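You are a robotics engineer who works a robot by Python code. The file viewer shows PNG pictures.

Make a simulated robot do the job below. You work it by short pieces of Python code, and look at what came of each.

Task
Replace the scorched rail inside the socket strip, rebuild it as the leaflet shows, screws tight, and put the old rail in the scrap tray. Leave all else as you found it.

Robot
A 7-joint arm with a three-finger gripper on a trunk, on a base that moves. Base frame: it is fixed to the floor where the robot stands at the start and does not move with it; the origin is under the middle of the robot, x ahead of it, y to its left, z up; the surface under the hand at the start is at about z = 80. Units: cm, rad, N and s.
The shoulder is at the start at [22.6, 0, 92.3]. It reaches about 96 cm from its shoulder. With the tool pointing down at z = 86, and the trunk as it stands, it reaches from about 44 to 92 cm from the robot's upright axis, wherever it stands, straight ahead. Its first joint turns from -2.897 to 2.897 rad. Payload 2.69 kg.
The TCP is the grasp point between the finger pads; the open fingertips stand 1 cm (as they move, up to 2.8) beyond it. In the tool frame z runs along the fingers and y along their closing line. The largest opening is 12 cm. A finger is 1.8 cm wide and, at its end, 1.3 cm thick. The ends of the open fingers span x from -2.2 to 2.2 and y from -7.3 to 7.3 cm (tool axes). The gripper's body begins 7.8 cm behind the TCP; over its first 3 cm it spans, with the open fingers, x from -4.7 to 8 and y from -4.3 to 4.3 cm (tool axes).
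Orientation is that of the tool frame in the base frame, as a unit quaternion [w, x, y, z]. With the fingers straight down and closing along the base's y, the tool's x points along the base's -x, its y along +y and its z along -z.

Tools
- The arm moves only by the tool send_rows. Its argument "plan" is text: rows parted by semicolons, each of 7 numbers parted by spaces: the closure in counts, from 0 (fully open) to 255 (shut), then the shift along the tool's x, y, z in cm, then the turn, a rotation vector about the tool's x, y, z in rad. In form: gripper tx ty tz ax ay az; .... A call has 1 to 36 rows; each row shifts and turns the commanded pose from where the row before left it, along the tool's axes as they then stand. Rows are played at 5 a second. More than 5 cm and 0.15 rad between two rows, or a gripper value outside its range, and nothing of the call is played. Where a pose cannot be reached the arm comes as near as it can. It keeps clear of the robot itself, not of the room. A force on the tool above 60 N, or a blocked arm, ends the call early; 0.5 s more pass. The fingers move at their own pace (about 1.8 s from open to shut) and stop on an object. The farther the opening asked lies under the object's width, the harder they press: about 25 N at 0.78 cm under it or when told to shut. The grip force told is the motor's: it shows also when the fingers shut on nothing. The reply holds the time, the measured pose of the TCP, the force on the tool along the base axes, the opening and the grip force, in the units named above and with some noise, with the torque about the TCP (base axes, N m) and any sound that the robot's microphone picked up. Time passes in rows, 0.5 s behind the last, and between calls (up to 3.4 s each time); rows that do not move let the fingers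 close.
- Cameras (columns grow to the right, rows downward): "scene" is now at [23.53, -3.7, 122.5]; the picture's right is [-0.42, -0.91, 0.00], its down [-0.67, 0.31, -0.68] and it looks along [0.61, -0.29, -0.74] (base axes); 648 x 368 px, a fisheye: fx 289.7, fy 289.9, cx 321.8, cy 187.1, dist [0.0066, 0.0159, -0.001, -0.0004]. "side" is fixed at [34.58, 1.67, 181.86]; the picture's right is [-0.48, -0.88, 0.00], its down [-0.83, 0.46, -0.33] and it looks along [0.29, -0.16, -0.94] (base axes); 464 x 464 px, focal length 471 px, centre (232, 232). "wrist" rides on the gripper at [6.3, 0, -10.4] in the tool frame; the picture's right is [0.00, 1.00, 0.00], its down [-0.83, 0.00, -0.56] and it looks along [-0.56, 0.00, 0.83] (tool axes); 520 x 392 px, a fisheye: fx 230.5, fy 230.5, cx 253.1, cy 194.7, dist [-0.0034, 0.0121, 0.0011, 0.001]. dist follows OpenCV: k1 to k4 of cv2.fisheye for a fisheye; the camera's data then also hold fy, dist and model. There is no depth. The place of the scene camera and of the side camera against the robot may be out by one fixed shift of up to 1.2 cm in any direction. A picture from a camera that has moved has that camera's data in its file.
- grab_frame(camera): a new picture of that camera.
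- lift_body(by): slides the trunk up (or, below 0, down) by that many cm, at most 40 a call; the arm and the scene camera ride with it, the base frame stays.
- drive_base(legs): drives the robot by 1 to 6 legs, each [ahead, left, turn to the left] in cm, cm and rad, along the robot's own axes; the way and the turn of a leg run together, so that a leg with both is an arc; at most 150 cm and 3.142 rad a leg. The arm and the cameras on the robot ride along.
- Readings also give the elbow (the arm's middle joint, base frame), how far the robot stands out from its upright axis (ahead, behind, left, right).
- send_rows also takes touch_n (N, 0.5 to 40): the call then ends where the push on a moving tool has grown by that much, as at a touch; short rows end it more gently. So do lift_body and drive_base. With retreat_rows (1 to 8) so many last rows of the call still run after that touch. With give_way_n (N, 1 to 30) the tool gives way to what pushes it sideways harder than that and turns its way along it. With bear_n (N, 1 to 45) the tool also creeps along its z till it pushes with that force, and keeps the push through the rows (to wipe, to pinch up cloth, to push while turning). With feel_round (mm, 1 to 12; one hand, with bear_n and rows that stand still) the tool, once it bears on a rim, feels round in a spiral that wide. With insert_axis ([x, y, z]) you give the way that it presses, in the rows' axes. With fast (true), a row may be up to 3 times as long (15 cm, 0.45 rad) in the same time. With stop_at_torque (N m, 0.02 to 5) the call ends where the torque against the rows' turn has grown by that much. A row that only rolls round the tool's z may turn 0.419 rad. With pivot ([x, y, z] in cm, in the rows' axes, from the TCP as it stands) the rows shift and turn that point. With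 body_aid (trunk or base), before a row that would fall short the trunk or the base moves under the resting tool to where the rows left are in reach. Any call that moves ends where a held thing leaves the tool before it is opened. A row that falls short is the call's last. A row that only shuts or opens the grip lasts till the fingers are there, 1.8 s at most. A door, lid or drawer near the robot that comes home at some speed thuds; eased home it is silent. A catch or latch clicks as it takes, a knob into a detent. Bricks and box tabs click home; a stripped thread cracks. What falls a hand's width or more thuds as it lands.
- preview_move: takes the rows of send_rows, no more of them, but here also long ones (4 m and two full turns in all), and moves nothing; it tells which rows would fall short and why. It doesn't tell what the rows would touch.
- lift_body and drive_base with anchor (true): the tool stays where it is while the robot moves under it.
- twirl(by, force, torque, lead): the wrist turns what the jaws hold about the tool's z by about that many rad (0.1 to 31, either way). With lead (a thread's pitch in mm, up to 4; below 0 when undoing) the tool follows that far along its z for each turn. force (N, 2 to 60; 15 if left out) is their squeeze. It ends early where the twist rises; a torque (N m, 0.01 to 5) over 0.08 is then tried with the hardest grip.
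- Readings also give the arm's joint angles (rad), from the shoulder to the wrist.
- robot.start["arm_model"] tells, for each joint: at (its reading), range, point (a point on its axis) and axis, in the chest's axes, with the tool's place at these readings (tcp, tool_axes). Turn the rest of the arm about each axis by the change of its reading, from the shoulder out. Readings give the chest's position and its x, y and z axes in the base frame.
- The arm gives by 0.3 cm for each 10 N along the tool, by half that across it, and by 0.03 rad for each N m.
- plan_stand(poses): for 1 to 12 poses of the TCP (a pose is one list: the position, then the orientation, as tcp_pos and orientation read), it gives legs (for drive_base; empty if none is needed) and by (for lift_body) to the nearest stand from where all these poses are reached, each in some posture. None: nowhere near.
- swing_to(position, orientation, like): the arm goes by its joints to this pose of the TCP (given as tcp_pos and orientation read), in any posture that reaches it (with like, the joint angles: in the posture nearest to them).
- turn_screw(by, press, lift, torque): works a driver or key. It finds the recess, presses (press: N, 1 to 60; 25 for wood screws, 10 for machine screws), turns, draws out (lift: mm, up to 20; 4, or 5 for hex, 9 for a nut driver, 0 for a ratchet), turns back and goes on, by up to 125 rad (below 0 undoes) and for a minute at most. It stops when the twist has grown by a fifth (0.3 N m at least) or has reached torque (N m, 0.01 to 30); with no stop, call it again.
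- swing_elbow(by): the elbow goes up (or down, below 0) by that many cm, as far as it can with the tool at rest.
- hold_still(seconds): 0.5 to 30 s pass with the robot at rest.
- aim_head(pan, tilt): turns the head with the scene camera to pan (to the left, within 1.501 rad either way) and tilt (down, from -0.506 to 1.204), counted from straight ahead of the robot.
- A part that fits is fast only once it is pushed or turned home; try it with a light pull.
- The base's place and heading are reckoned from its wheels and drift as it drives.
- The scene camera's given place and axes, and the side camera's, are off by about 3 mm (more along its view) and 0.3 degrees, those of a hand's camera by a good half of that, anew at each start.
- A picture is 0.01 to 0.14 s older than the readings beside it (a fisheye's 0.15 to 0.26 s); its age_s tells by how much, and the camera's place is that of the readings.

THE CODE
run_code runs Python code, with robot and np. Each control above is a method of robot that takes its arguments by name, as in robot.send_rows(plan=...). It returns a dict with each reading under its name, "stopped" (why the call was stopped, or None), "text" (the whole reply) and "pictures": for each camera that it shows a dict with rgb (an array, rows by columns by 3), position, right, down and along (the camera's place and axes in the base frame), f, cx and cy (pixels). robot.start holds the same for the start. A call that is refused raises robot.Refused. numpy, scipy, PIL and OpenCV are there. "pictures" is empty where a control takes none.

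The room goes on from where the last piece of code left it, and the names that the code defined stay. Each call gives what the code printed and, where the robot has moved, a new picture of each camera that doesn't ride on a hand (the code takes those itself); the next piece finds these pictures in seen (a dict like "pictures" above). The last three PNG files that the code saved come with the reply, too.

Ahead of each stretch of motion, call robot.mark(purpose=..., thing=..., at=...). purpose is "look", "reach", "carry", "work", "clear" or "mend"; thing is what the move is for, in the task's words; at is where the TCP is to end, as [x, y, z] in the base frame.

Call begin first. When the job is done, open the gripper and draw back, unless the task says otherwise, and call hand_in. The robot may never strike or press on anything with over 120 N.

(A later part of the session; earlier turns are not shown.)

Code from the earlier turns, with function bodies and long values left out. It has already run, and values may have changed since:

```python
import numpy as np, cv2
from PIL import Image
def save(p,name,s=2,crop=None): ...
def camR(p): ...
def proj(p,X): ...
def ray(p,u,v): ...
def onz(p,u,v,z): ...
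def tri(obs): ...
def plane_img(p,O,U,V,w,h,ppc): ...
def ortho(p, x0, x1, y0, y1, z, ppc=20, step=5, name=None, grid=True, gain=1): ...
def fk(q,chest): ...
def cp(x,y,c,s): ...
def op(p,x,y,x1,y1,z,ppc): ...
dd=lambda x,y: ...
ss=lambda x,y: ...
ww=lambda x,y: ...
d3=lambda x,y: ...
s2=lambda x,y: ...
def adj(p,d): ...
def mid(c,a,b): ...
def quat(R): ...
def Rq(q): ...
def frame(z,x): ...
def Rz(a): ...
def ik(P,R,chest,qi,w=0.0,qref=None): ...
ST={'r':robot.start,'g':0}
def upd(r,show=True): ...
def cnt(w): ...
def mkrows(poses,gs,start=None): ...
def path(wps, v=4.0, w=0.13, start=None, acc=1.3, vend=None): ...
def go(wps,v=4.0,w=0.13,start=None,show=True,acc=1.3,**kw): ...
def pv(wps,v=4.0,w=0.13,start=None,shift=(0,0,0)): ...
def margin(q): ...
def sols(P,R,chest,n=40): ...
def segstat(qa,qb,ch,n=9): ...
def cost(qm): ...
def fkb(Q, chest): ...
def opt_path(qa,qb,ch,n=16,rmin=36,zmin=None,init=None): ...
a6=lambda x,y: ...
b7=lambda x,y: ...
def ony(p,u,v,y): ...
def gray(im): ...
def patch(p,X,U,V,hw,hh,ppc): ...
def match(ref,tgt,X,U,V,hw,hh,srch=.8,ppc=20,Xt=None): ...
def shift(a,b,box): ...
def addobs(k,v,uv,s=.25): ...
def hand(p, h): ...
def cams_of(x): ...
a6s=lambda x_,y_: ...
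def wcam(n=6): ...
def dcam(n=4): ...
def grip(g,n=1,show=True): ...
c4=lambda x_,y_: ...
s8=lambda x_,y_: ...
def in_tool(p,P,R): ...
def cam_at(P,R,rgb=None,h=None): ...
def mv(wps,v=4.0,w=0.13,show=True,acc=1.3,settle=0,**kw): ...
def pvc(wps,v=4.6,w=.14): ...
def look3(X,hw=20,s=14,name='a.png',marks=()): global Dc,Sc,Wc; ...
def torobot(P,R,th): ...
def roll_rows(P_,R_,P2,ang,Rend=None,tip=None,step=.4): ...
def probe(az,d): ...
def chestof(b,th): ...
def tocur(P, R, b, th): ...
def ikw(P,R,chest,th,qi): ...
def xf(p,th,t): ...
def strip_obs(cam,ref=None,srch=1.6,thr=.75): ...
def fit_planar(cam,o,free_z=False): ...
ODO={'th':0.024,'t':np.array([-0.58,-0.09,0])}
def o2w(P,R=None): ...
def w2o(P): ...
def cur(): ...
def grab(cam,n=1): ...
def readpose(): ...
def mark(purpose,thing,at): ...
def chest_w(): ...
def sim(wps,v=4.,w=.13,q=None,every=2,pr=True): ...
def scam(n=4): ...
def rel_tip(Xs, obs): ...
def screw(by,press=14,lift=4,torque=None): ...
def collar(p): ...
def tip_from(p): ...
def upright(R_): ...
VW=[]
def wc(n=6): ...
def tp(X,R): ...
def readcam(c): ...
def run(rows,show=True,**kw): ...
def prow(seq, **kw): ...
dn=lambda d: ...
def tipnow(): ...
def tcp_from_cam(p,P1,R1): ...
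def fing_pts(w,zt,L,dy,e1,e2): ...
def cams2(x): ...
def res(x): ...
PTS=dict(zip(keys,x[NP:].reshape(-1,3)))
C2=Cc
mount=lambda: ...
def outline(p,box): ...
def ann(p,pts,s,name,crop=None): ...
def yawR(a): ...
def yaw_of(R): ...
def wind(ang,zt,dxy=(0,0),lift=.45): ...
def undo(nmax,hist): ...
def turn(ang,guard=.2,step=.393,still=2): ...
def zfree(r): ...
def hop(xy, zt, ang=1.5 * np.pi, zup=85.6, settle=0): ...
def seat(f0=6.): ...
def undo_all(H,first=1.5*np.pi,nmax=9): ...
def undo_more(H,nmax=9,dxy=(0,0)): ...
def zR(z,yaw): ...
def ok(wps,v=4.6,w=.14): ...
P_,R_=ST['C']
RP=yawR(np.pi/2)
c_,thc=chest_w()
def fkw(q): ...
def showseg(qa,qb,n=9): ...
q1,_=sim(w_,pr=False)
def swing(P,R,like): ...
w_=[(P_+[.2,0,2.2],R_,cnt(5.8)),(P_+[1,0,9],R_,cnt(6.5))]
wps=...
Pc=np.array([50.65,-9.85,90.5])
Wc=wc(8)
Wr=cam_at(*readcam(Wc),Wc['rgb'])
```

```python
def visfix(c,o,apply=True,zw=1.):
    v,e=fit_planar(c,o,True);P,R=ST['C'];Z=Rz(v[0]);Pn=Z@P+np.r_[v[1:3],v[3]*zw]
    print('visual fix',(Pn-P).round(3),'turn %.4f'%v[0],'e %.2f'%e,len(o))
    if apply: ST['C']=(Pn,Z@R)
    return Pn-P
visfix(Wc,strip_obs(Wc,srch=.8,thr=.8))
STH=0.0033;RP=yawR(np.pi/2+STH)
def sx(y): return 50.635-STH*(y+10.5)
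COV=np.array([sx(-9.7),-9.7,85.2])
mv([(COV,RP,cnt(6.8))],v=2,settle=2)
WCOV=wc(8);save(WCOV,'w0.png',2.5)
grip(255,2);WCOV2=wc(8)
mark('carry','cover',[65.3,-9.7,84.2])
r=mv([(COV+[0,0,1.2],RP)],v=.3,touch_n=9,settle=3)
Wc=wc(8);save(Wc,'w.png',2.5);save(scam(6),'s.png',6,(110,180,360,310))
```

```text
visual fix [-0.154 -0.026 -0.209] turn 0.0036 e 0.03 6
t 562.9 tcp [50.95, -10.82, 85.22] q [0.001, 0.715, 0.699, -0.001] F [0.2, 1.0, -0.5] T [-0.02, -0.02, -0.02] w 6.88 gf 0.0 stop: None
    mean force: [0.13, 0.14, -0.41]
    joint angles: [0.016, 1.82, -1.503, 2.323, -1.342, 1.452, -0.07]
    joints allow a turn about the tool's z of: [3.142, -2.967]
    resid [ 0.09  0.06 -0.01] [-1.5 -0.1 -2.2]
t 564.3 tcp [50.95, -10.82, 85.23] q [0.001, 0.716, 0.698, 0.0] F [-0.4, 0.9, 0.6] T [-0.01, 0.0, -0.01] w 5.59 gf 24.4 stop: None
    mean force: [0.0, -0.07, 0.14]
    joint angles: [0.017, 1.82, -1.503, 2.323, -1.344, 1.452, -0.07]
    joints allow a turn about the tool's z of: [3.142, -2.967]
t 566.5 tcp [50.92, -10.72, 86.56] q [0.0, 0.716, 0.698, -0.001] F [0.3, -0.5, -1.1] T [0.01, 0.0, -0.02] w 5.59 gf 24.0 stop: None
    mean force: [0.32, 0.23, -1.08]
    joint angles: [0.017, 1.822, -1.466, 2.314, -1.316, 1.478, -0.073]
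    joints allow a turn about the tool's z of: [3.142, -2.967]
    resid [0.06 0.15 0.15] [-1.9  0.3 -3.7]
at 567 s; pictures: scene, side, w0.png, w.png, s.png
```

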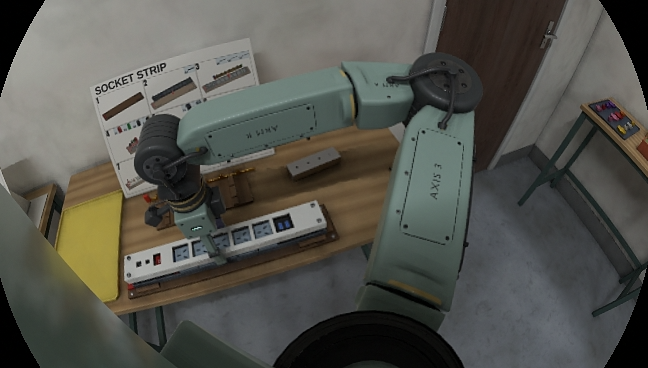

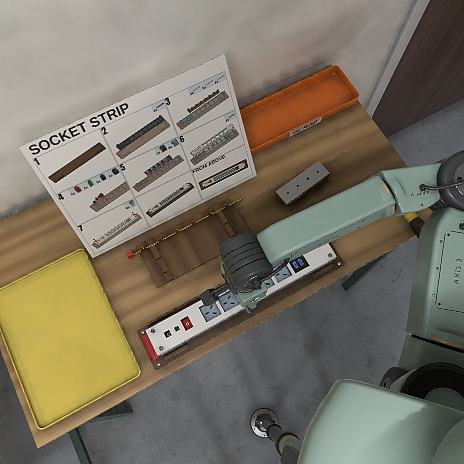

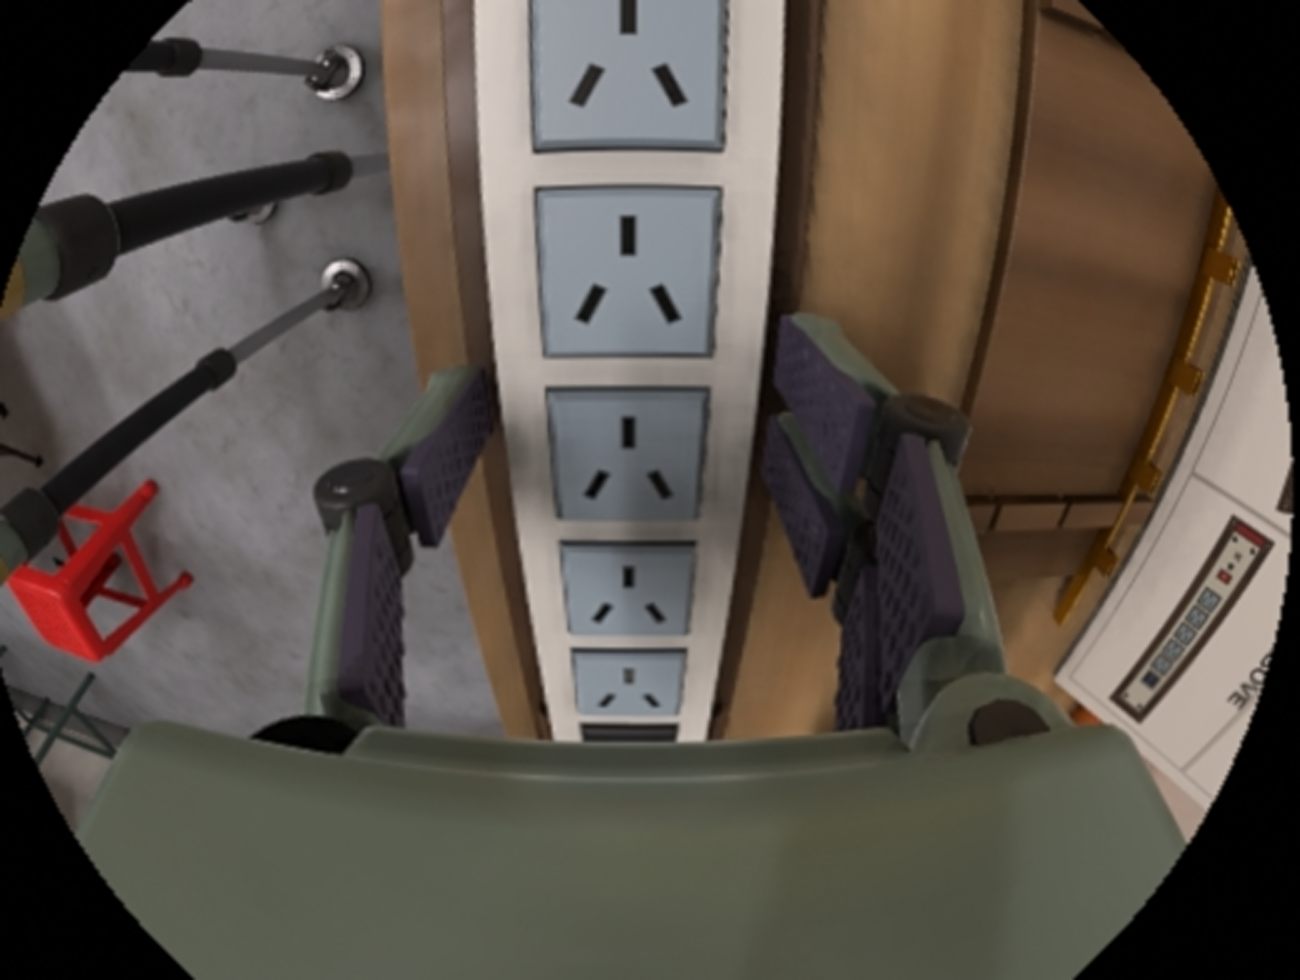

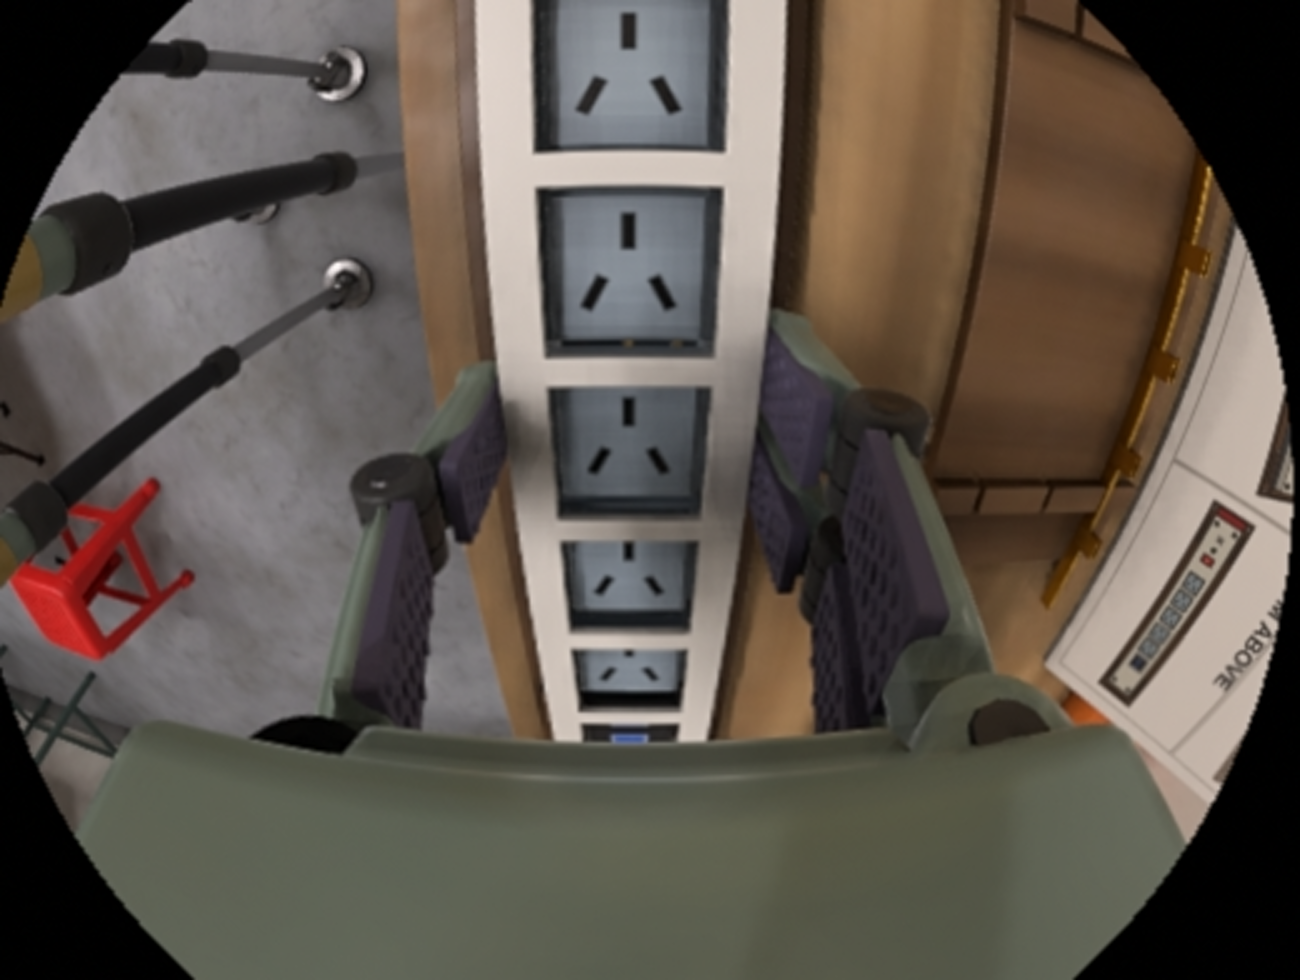

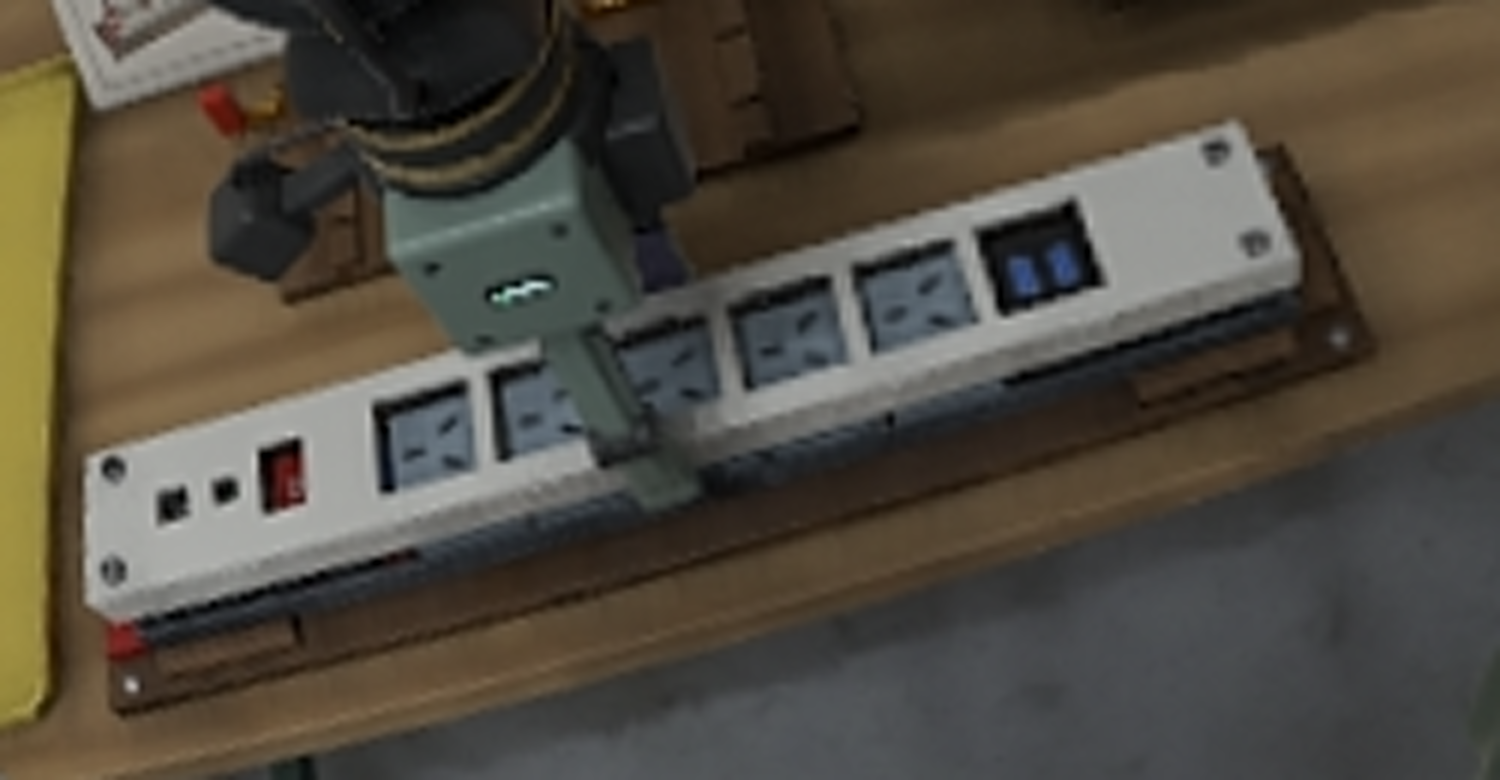

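```python
Wh=VW[-4];Wh=xf(Wh,0,np.array([-.154,-.026,-.209]))
print(Wh['position'],WCOV['position'])
def stack(cams,x0,x1,y0,y1,z,ppc,name,gain=1.4,step=2,h=False):
    ims=[ortho(c,x0,x1,y0,y1,z,ppc,step,gain=gain) for c in cams];Image.fromarray((np.hstack if h else np.vstack)(ims)).save(name)
stack([C2['W0'],Wh,C2['D']],60,75,-24,11,81.0,30,'a.png',gain=1.6)
```

```text
[ 50.527  -3.997 100.589] [50.644 -3.821 95.498]
at 567 s; pictures: a.png
```

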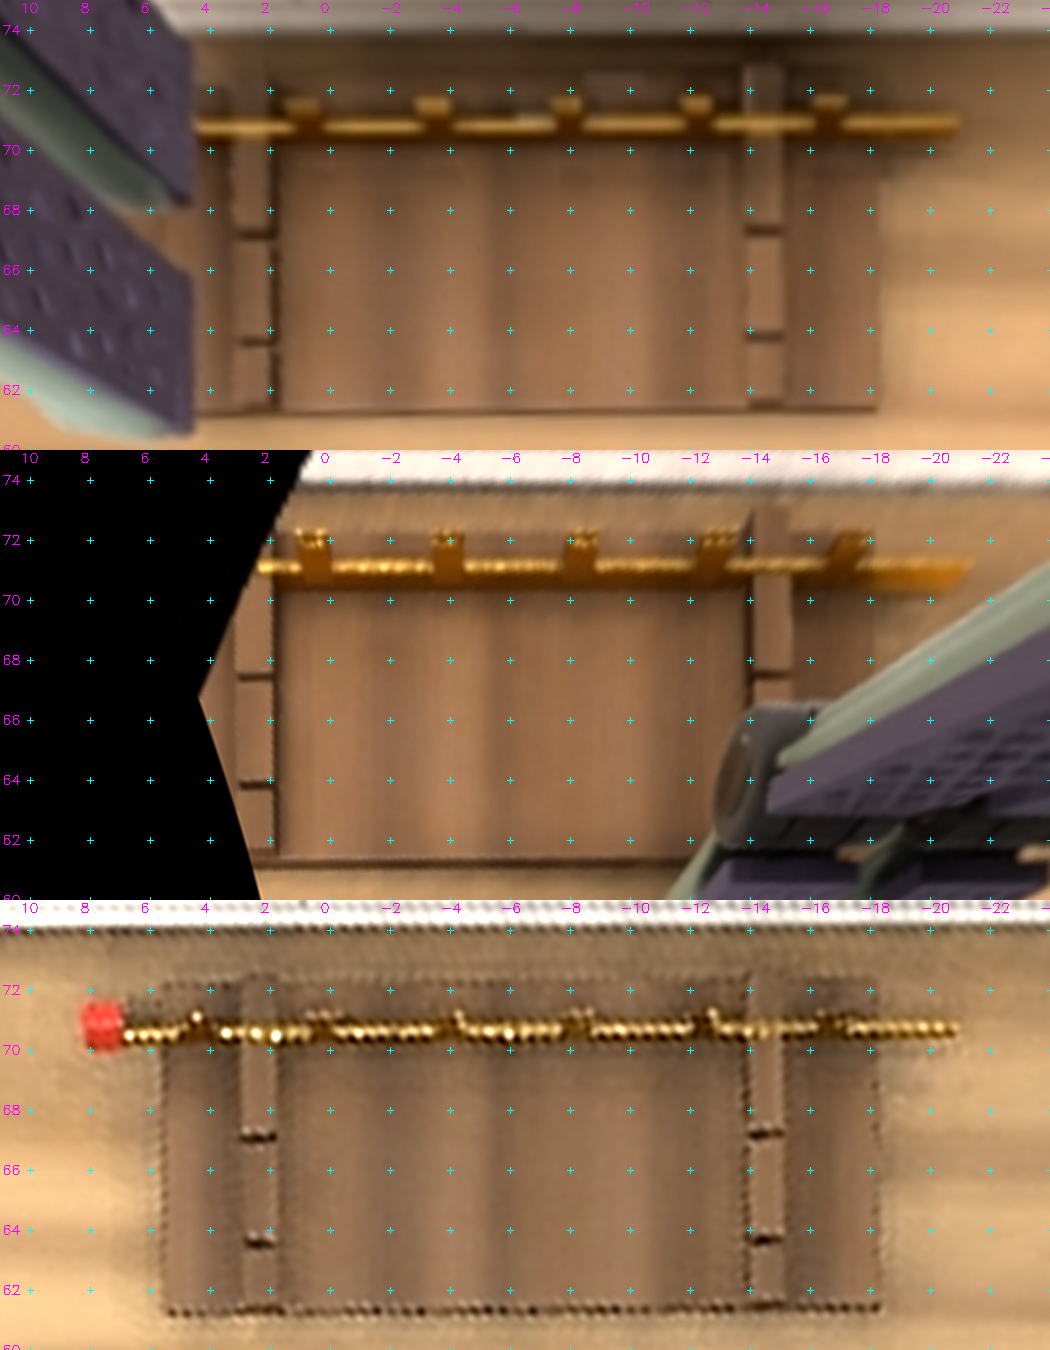

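```python
WCOV3=Wc
CPK=np.array([64.85,-7.0,84.3])
wps=[(COV+[0,0,3.2],RP),(COV+[1.5,.3,4.0],RP),(CPK+[-3,-.5,4.0],RP),(CPK+[0,0,2.0],RP),(CPK+[0,0,.9],RP)]
mark('carry','cover',CPK)
if ok(wps):
    mv(wps,v=2.0,acc=.9)
    r=mv([(CPK-[0,0,.5],RP)],v=.2,touch_n=2.5)
    upd(robot.hold_still(seconds=.5));print(ST['C'][0])
    Wc=wc(8);save(Wc,'w.png',2.5);Sv=scam(8);Dv=dcam(8);save(Sv,'s.png',6,(110,150,360,310))
```

```text
t 569.5 tcp [65.2, -8.44, 85.28] q [0.001, 0.715, 0.699, -0.001] F [0.1, 1.3, -1.0] T [-0.05, 0.0, -0.01] w 5.59 gf 24.0 stop: None
    joint angles: [-0.19, 1.775, -1.583, 1.838, -1.377, 1.508, -0.351]
    joints allow a turn about the tool's z of: [3.491, -2.618]
    resid [0.02 0.06 0.08] [-1.7 -0.8 -2.3]
t 571.7 tcp [65.21, -8.33, 84.3] q [0.002, 0.715, 0.699, 0.0] F [-0.3, 0.1, -0.9] T [0.05, -0.05, 0.0] w 5.59 gf 24.6 stop: stopped in row 8: the force on the tool changed by as much as was asked; the commanded pose now lies on the row's line, as far along as the tool got
    joint angles: [-0.192, 1.765, -1.599, 1.84, -1.391, 1.496, -0.349]
    joints allow a turn about the tool's z of: [3.491, -2.618]
    stopped in row 8: the force on the tool changed by as much as was asked; the commanded pose now lies on the row's line, as far along as the tool got
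t 572.2 tcp [65.22, -8.34, 84.3] q [0.002, 0.716, 0.698, -0.001] F [0.7, 0.0, 0.7] T [-0.08, -0.05, 0.03] w 5.59 gf 24.0 stop: None
    mean force: [-0.02, 0.11, -0.05]
    joint angles: [-0.192, 1.765, -1.599, 1.84, -1.393, 1.496, -0.349]
[64.897 -6.819 84.336]
at 572 s; pictures: scene, side, w.png, s.png
```

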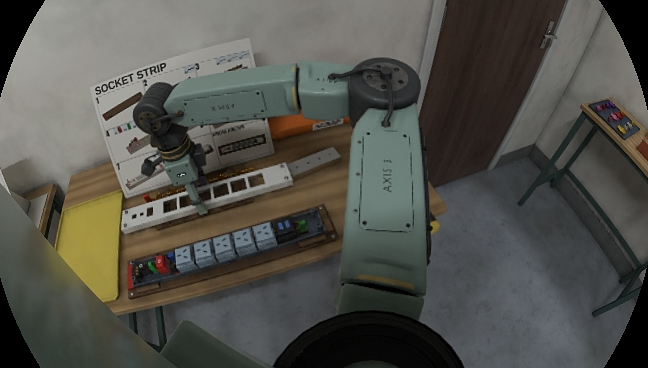

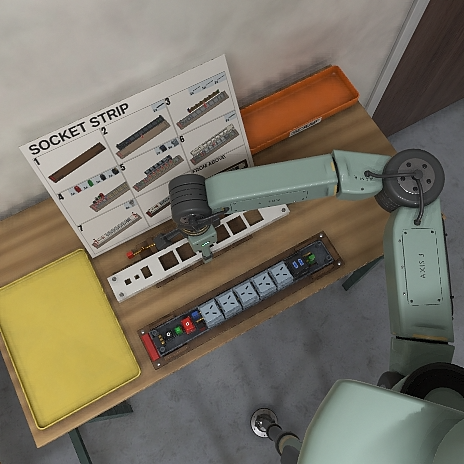

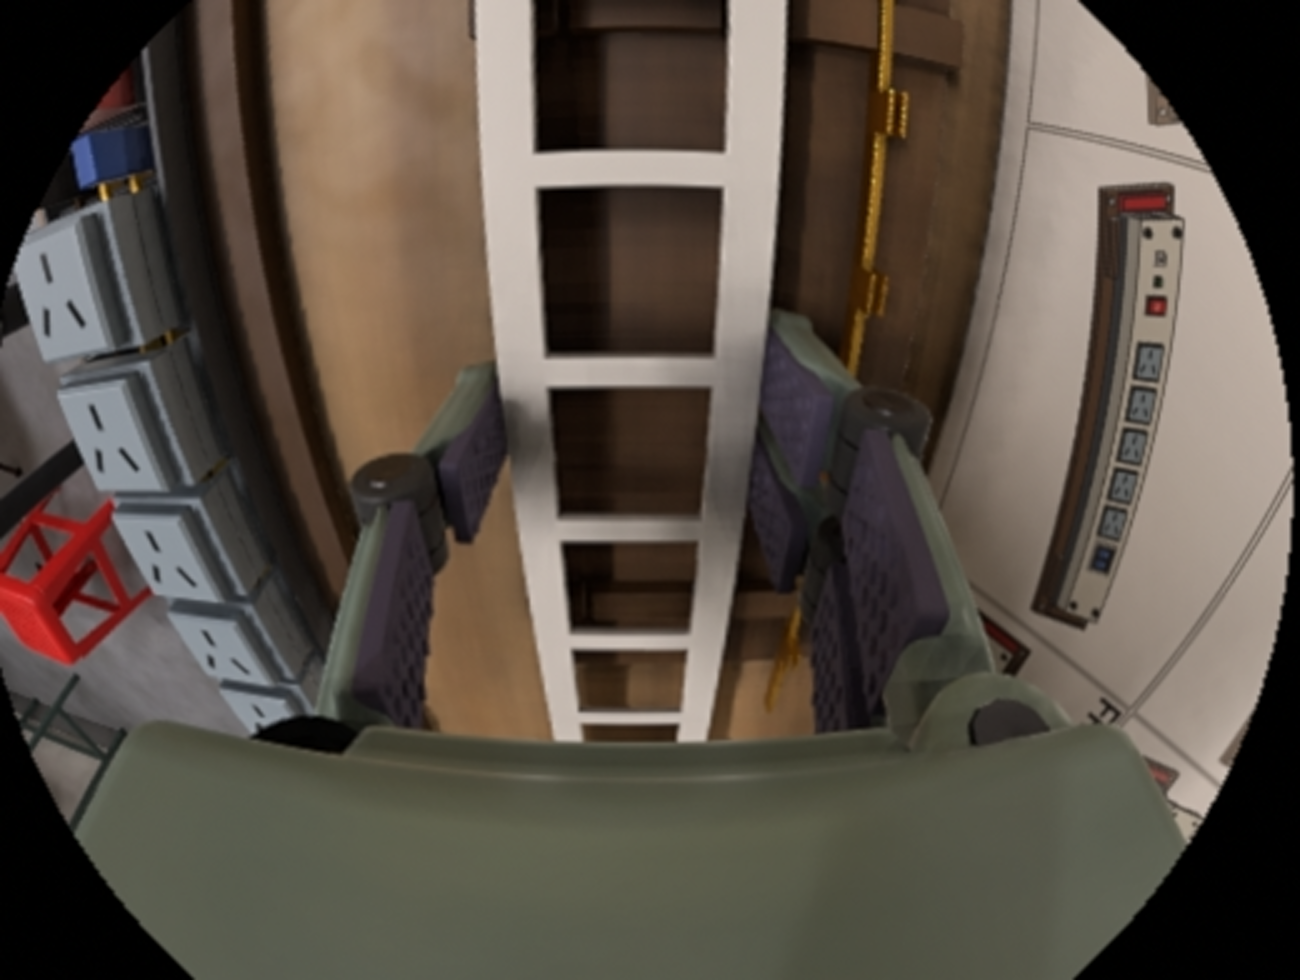

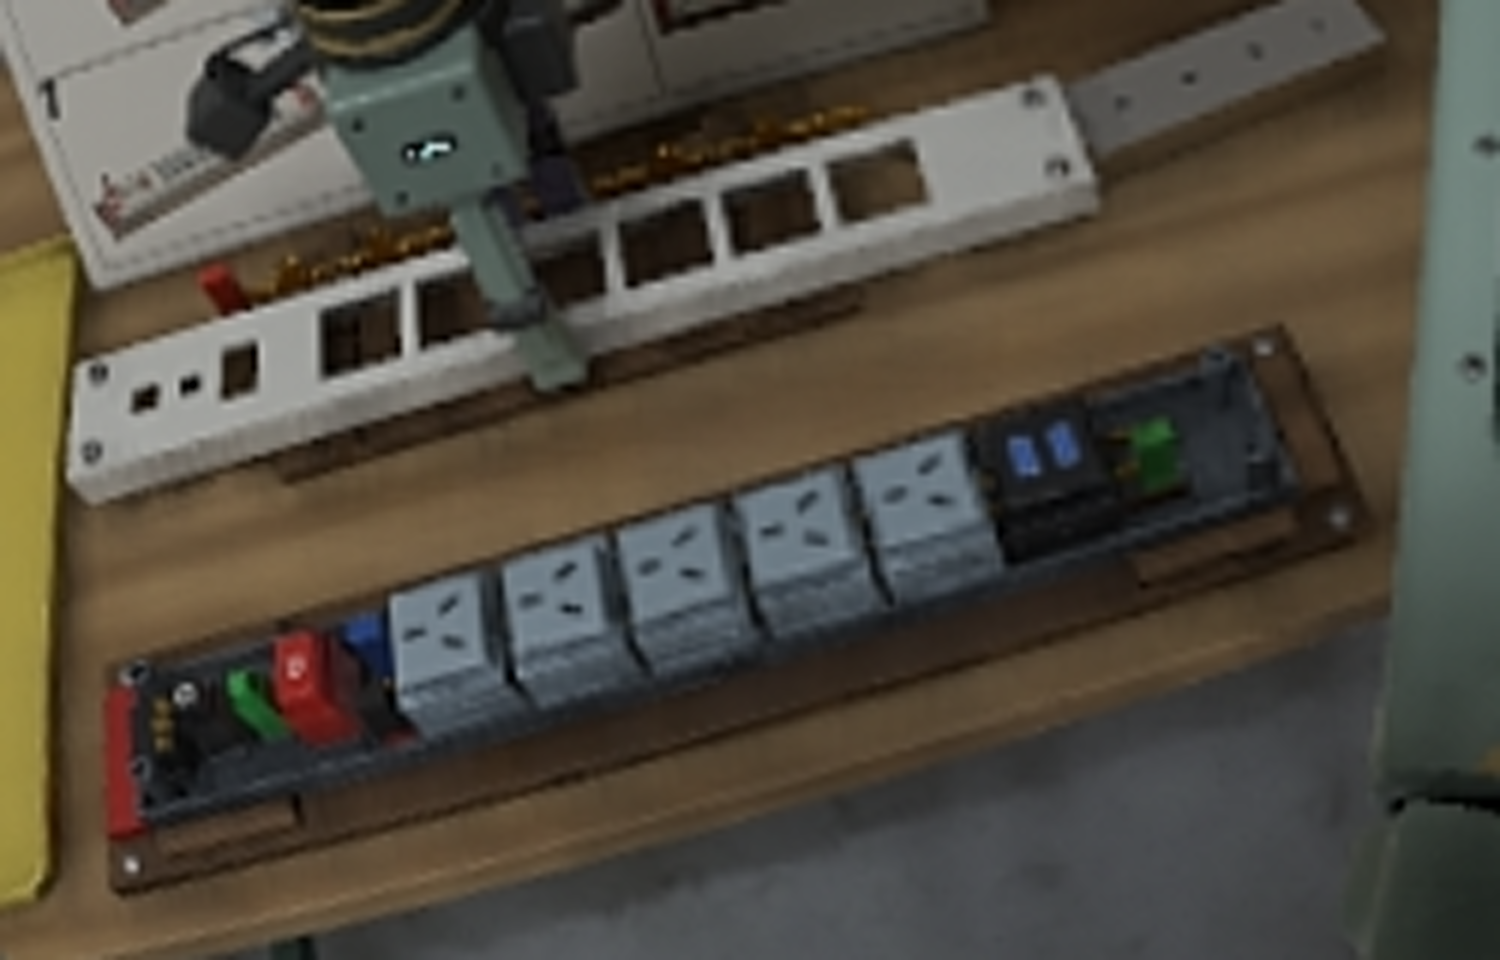

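```python
import inspect
Sv=scam(6);Dv=dcam(6);Wc=wc(6)
save(Sv,'a.png',2);save(Wc,'b.png',2)
stack([Sv,Dv,Wc],44,60,-33,14,84.0,24,'c.png',gain=1.2)
```

```text
at 572 s; pictures: a.png, b.png, c.png
```

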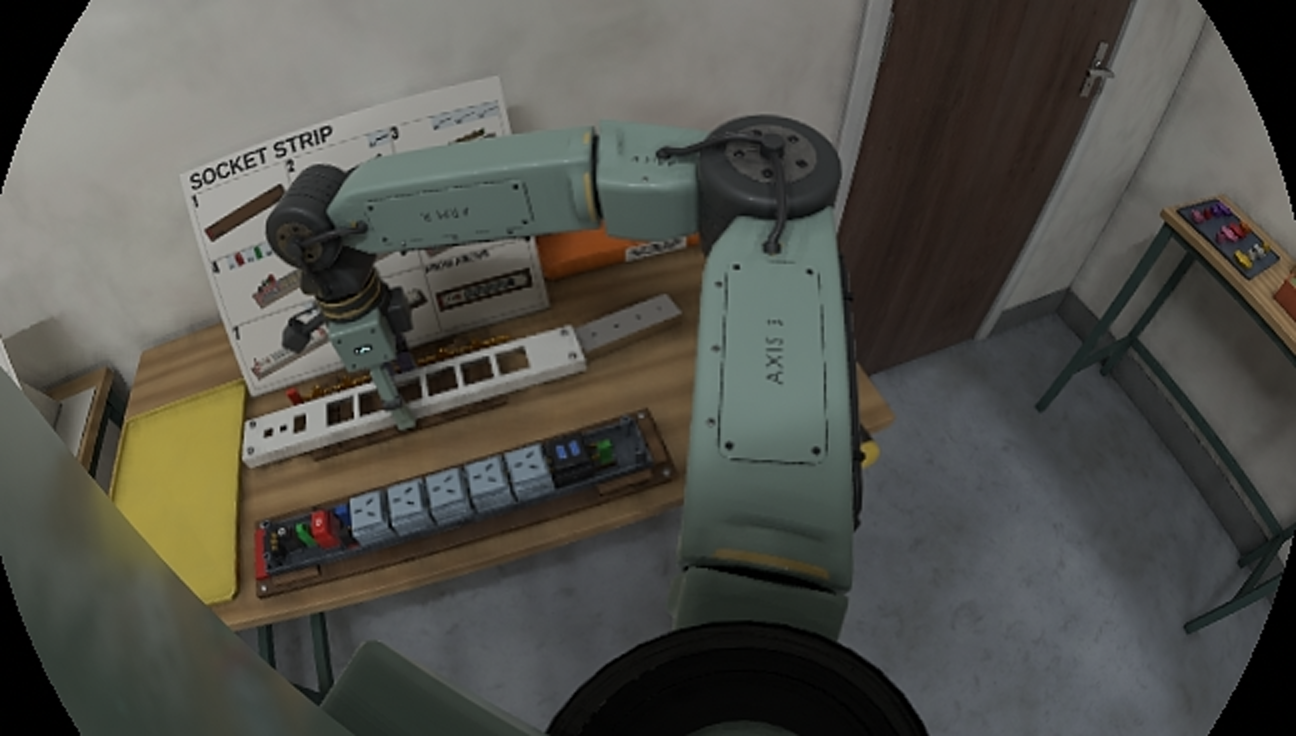

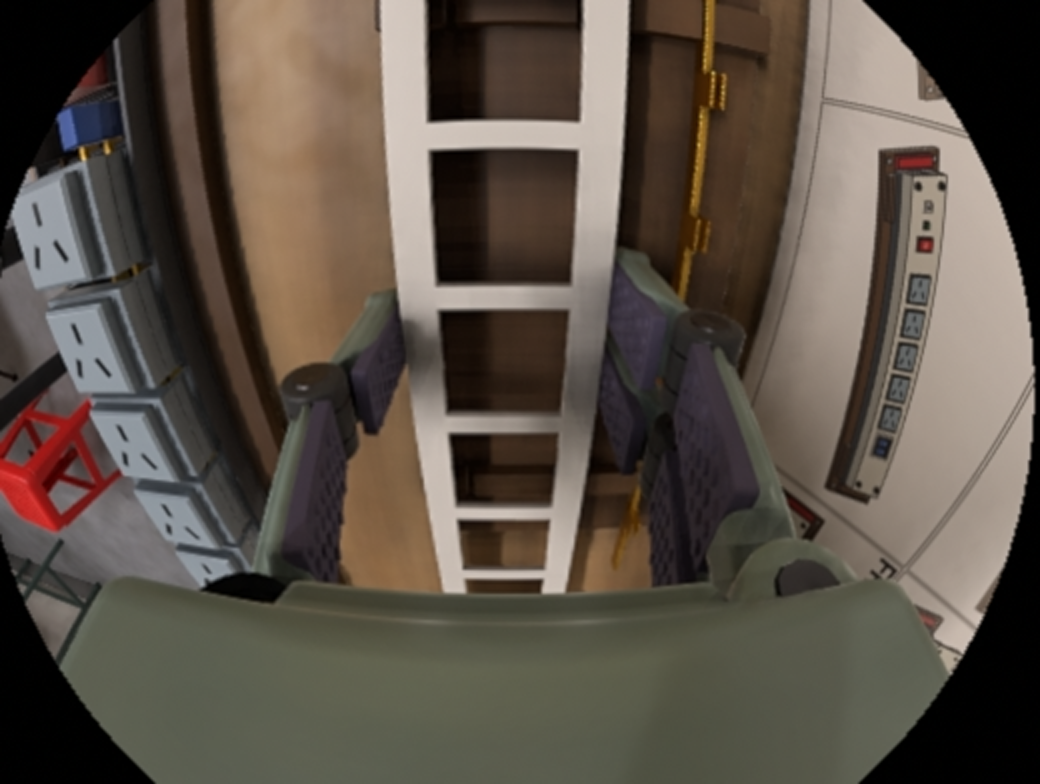

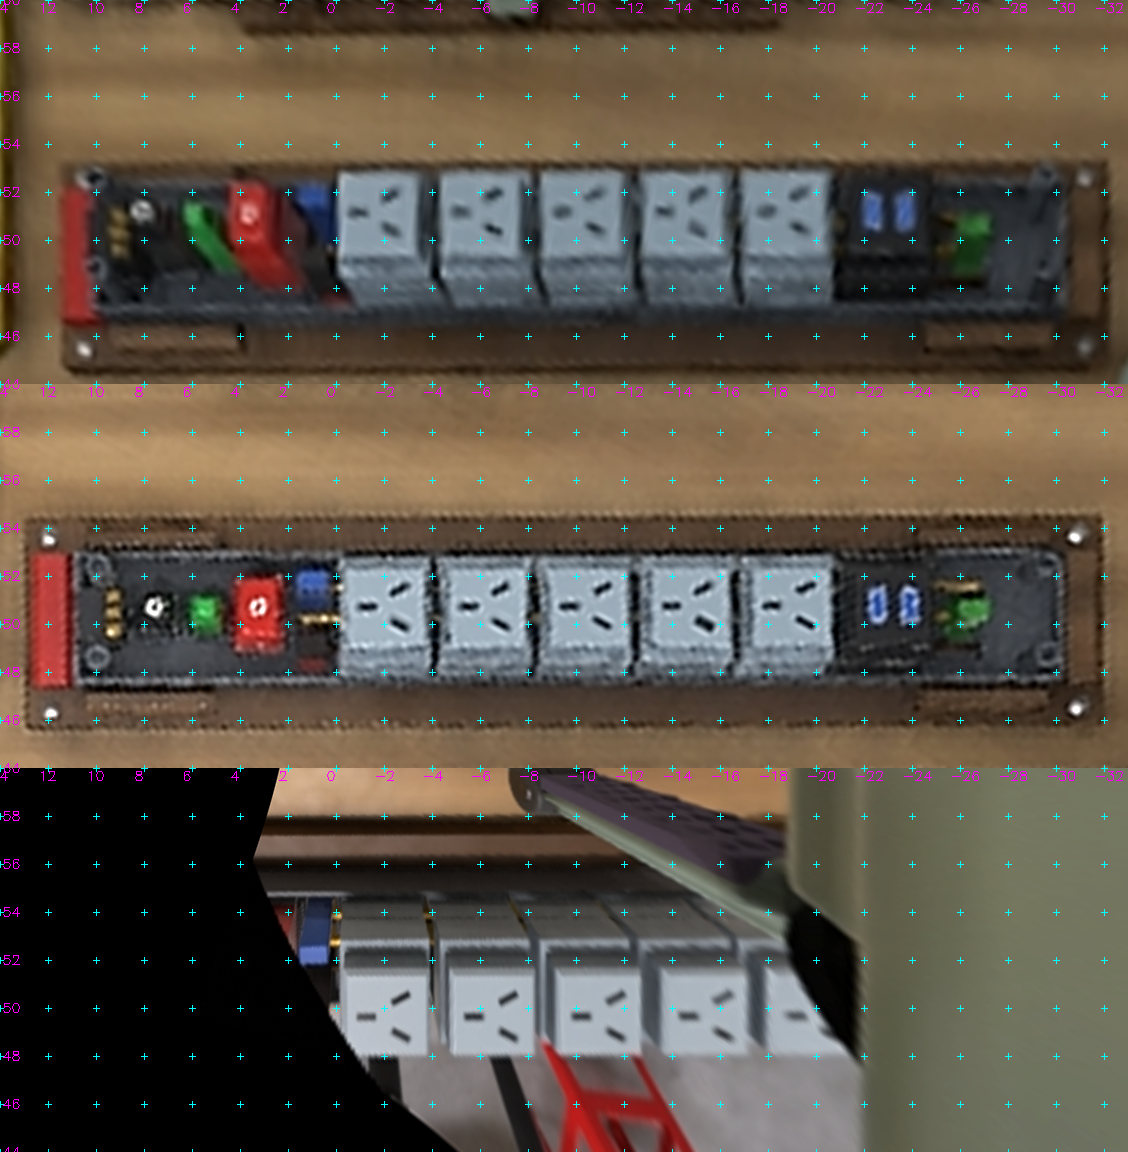

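```python
save(Wc,'a.png',6,(0,10,150,200))
save(Dv,'b.png',3)
save(Sv,'c.png',5,(110,150,360,310))
```

```text
at 572 s; pictures: a.png, b.png, c.png
```

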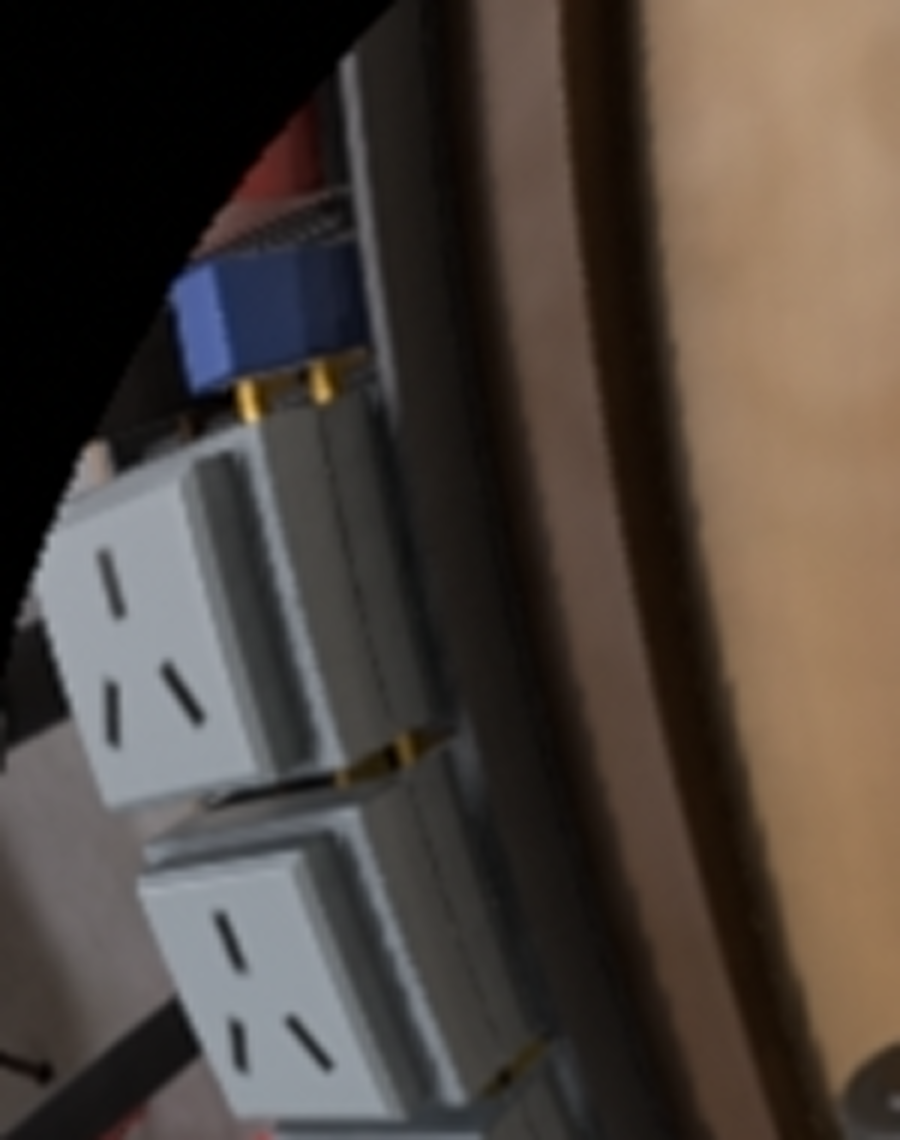

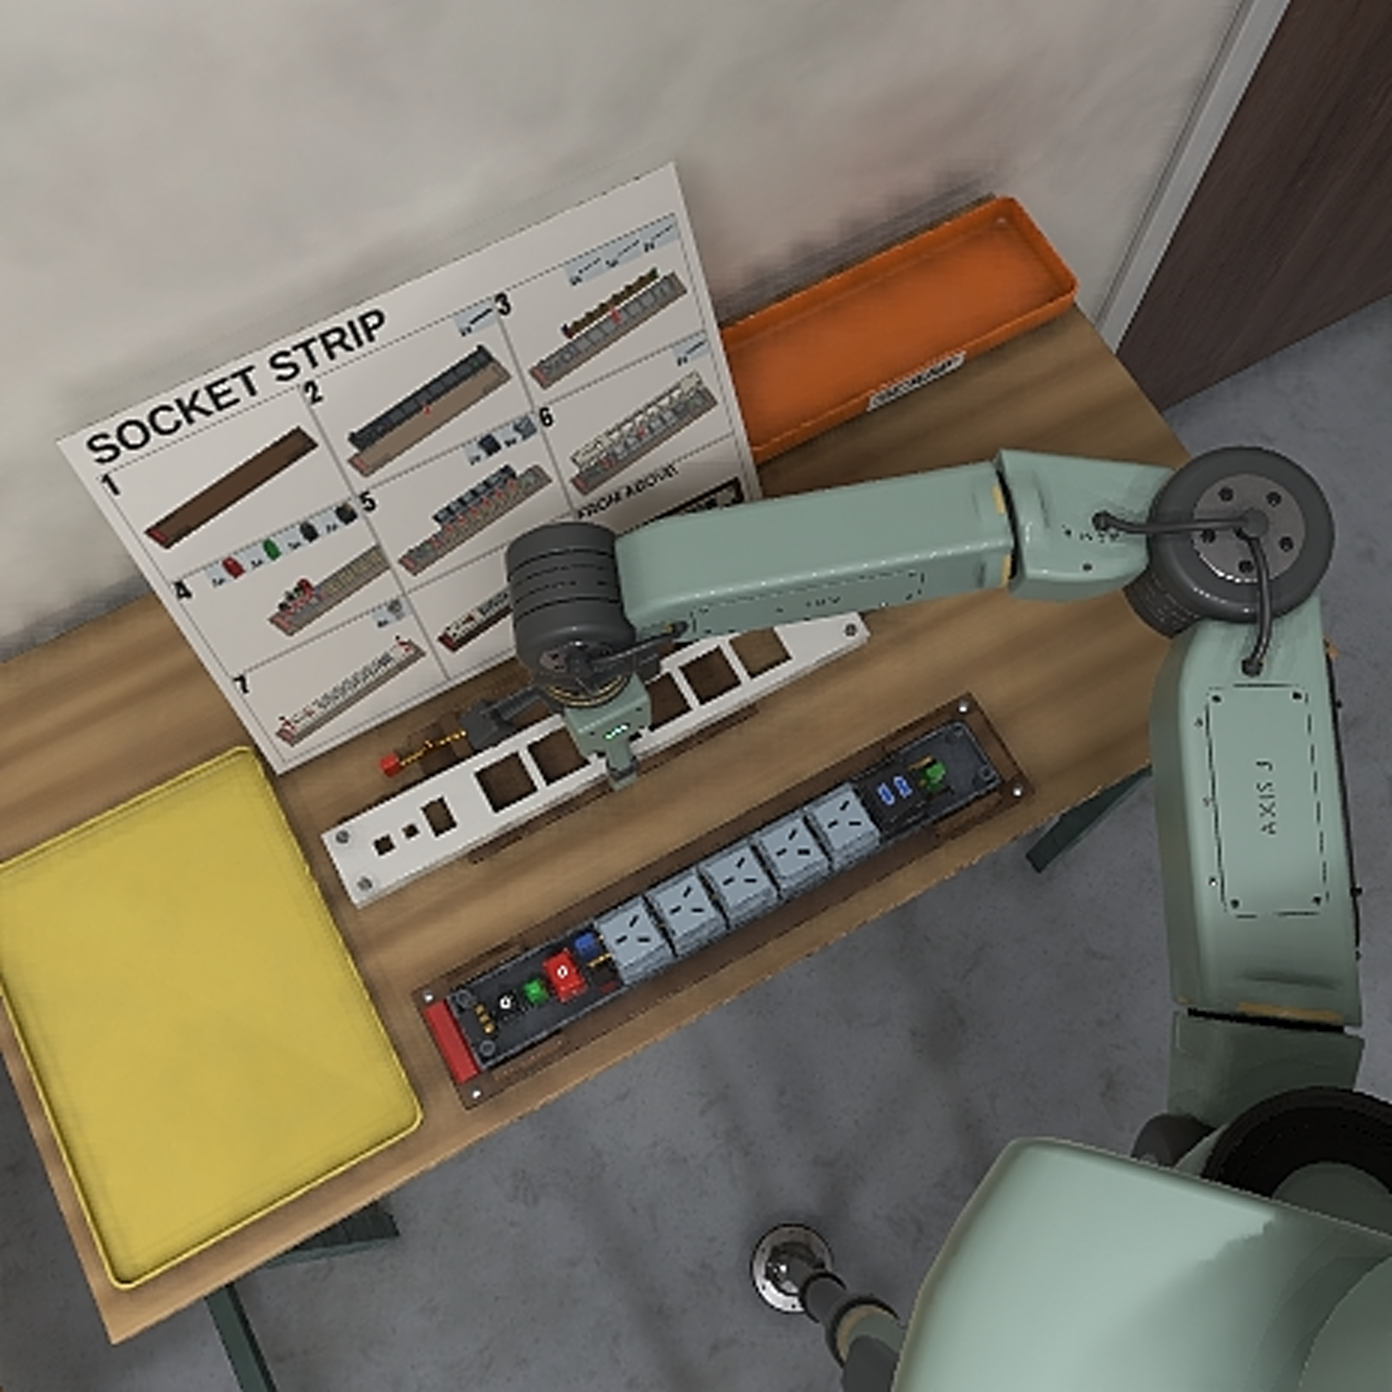

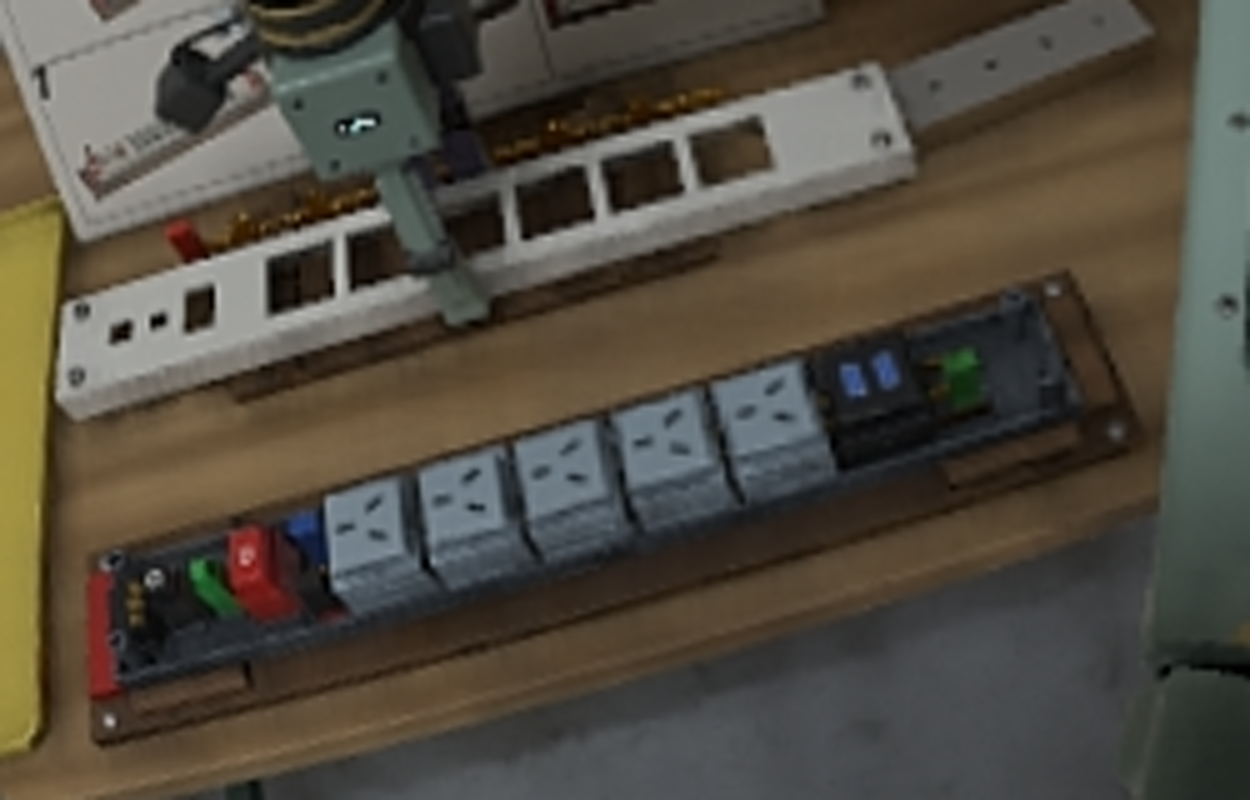

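```python
WREL=Wc; COVP=ST['C'][0].copy(); COVPR=ST['C'][1].copy()
P0=ST['C'][0]
mark('clear','cover',P0+[0,0,4])
grip(cnt(6.5),1)
WREL2=wc()
y=PTS['m2'][1]+0.5
wps=[(P0+[0,0,3.5],RP),([61.5,-5.5,90.0],RP),([sx(y),y,90.0],RP,cnt(6.0))]
if ok(wps):
    mark('reach','socket',[sx(y),y,85.2])
    mv(wps,v=3.5,settle=3)
Wc=wc();save(Wc,'a.png',2)
save(WREL2,'b.png',2)
print({k:np.round(v,2) for k,v in PTS.items()})
```

```text
t 572.8 tcp [65.21, -8.34, 84.3] q [0.001, 0.715, 0.699, 0.001] F [0.6, -0.3, 0.9] T [0.02, -0.01, 0.0] w 6.47 gf 0.0 stop: None
    mean force: [0.12, 0.19, 0.2]
    joint angles: [-0.192, 1.765, -1.599, 1.84, -1.393, 1.496, -0.349]
    joints allow a turn about the tool's z of: [3.491, -2.618]
t 575.2 tcp [51.11, -2.89, 90.09] q [-0.002, 0.713, 0.701, 0.0] F [-0.1, 0.5, -0.1] T [-0.01, 0.03, -0.01] w 6.03 gf 0.1 stop: None
    mean force: [0.13, 0.0, 0.21]
    joint angles: [-0.218, 1.89, -1.433, 2.176, -1.227, 1.496, 0.028]
    joints allow a turn about the tool's z of: [2.967, -3.142]
    resid [ 0.03 -0.03 -0.  ] [3.1 3.7 3.3]
{'m0': array([50.59,  7.6 , 84.44]), 'm1': array([50.62,  3.16, 84.48]), 'm2': array([50.61, -2.24, 84.73]), 'm3': array([50.62, -6.37, 84.72]), 'm4': array([ 50.63, -10.49,  84.71]), 'm5': array([ 50.65, -14.67,  84.7 ]), 'm6': array([ 50.67, -18.85,  84.68]), 'm7': array([ 50.68, -23.03,  84.68]), 'l0': array([ 88.34,  11.26, 104.85]), 'l1': array([ 88.36,   3.31, 104.83]), 'l2': array([ 88.35,  -2.65, 104.83]), 'l3': array([ 85.47,   7.78, 100.3 ]), 'l4': array([ 85.62,  -5.65, 100.07]), 'l5': array([ 85.58, -20.51, 100.11]), 'l6': array([82.82,  9.31, 95.33]), 'l7': array([82.82,  3.84, 95.33]), 'l8': array([82.83, -9.59, 95.34]), 'l9': array([80.82,  7.33, 91.86]), 'l10': array([80.82, -6.61, 91.87]), 'l11': array([ 80.85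, -16.57,  91.84]), 'l12': array([ 81.34, -22.51,  92.71]), 'l13': array([76.28, 11.33, 84.06]), 'l14': array([77.28,  4.35, 85.78]), 'l15': array([76.58, -2.62, 84.45]), 'l16': array([77.05, -9.58, 85.32]), 'l17': array([ 76.68, -15.6 ,  84.6 ]), 'l18': array([ 76.68, -23.03,  84.61]), 'l19': array([ 78.68, -16.57,  88.11]), 'tip': array([ 68.18, -46.53,  80.69]), 'sB': array([ 52.64, -29.6 ,  84.53]), 'sA': array([ 48.85, -29.61,  84.52]), 'jA': array([ 46.94, -31.87,  81.01]), 'jB': array([ 54.44, -32.01,  80.92]), 'h4': array([ 67.93, -39.28,  82.16]), 'h3': array([ 67.43, -36.31,  82.05]), 'h2': array([ 67.05, -33.38,  81.97]), 'tc': array([ 44.37, -59.67,  80.07]), 'hh': array([ 50.37, -53.04,  83.23]), 'sC': array([48.64,  9.95, 84.44]), 'sD': array([52.38,  9.92, 84.53]), 'tag': array([70.59,  7.52, 82.17]), 'rackR': array([ 61.56, -18.22,  80.54]), 'h1': array([ 66.5 , -30.42,  82.07])}
at 575 s; pictures: scene, side, a.png, b.png
```

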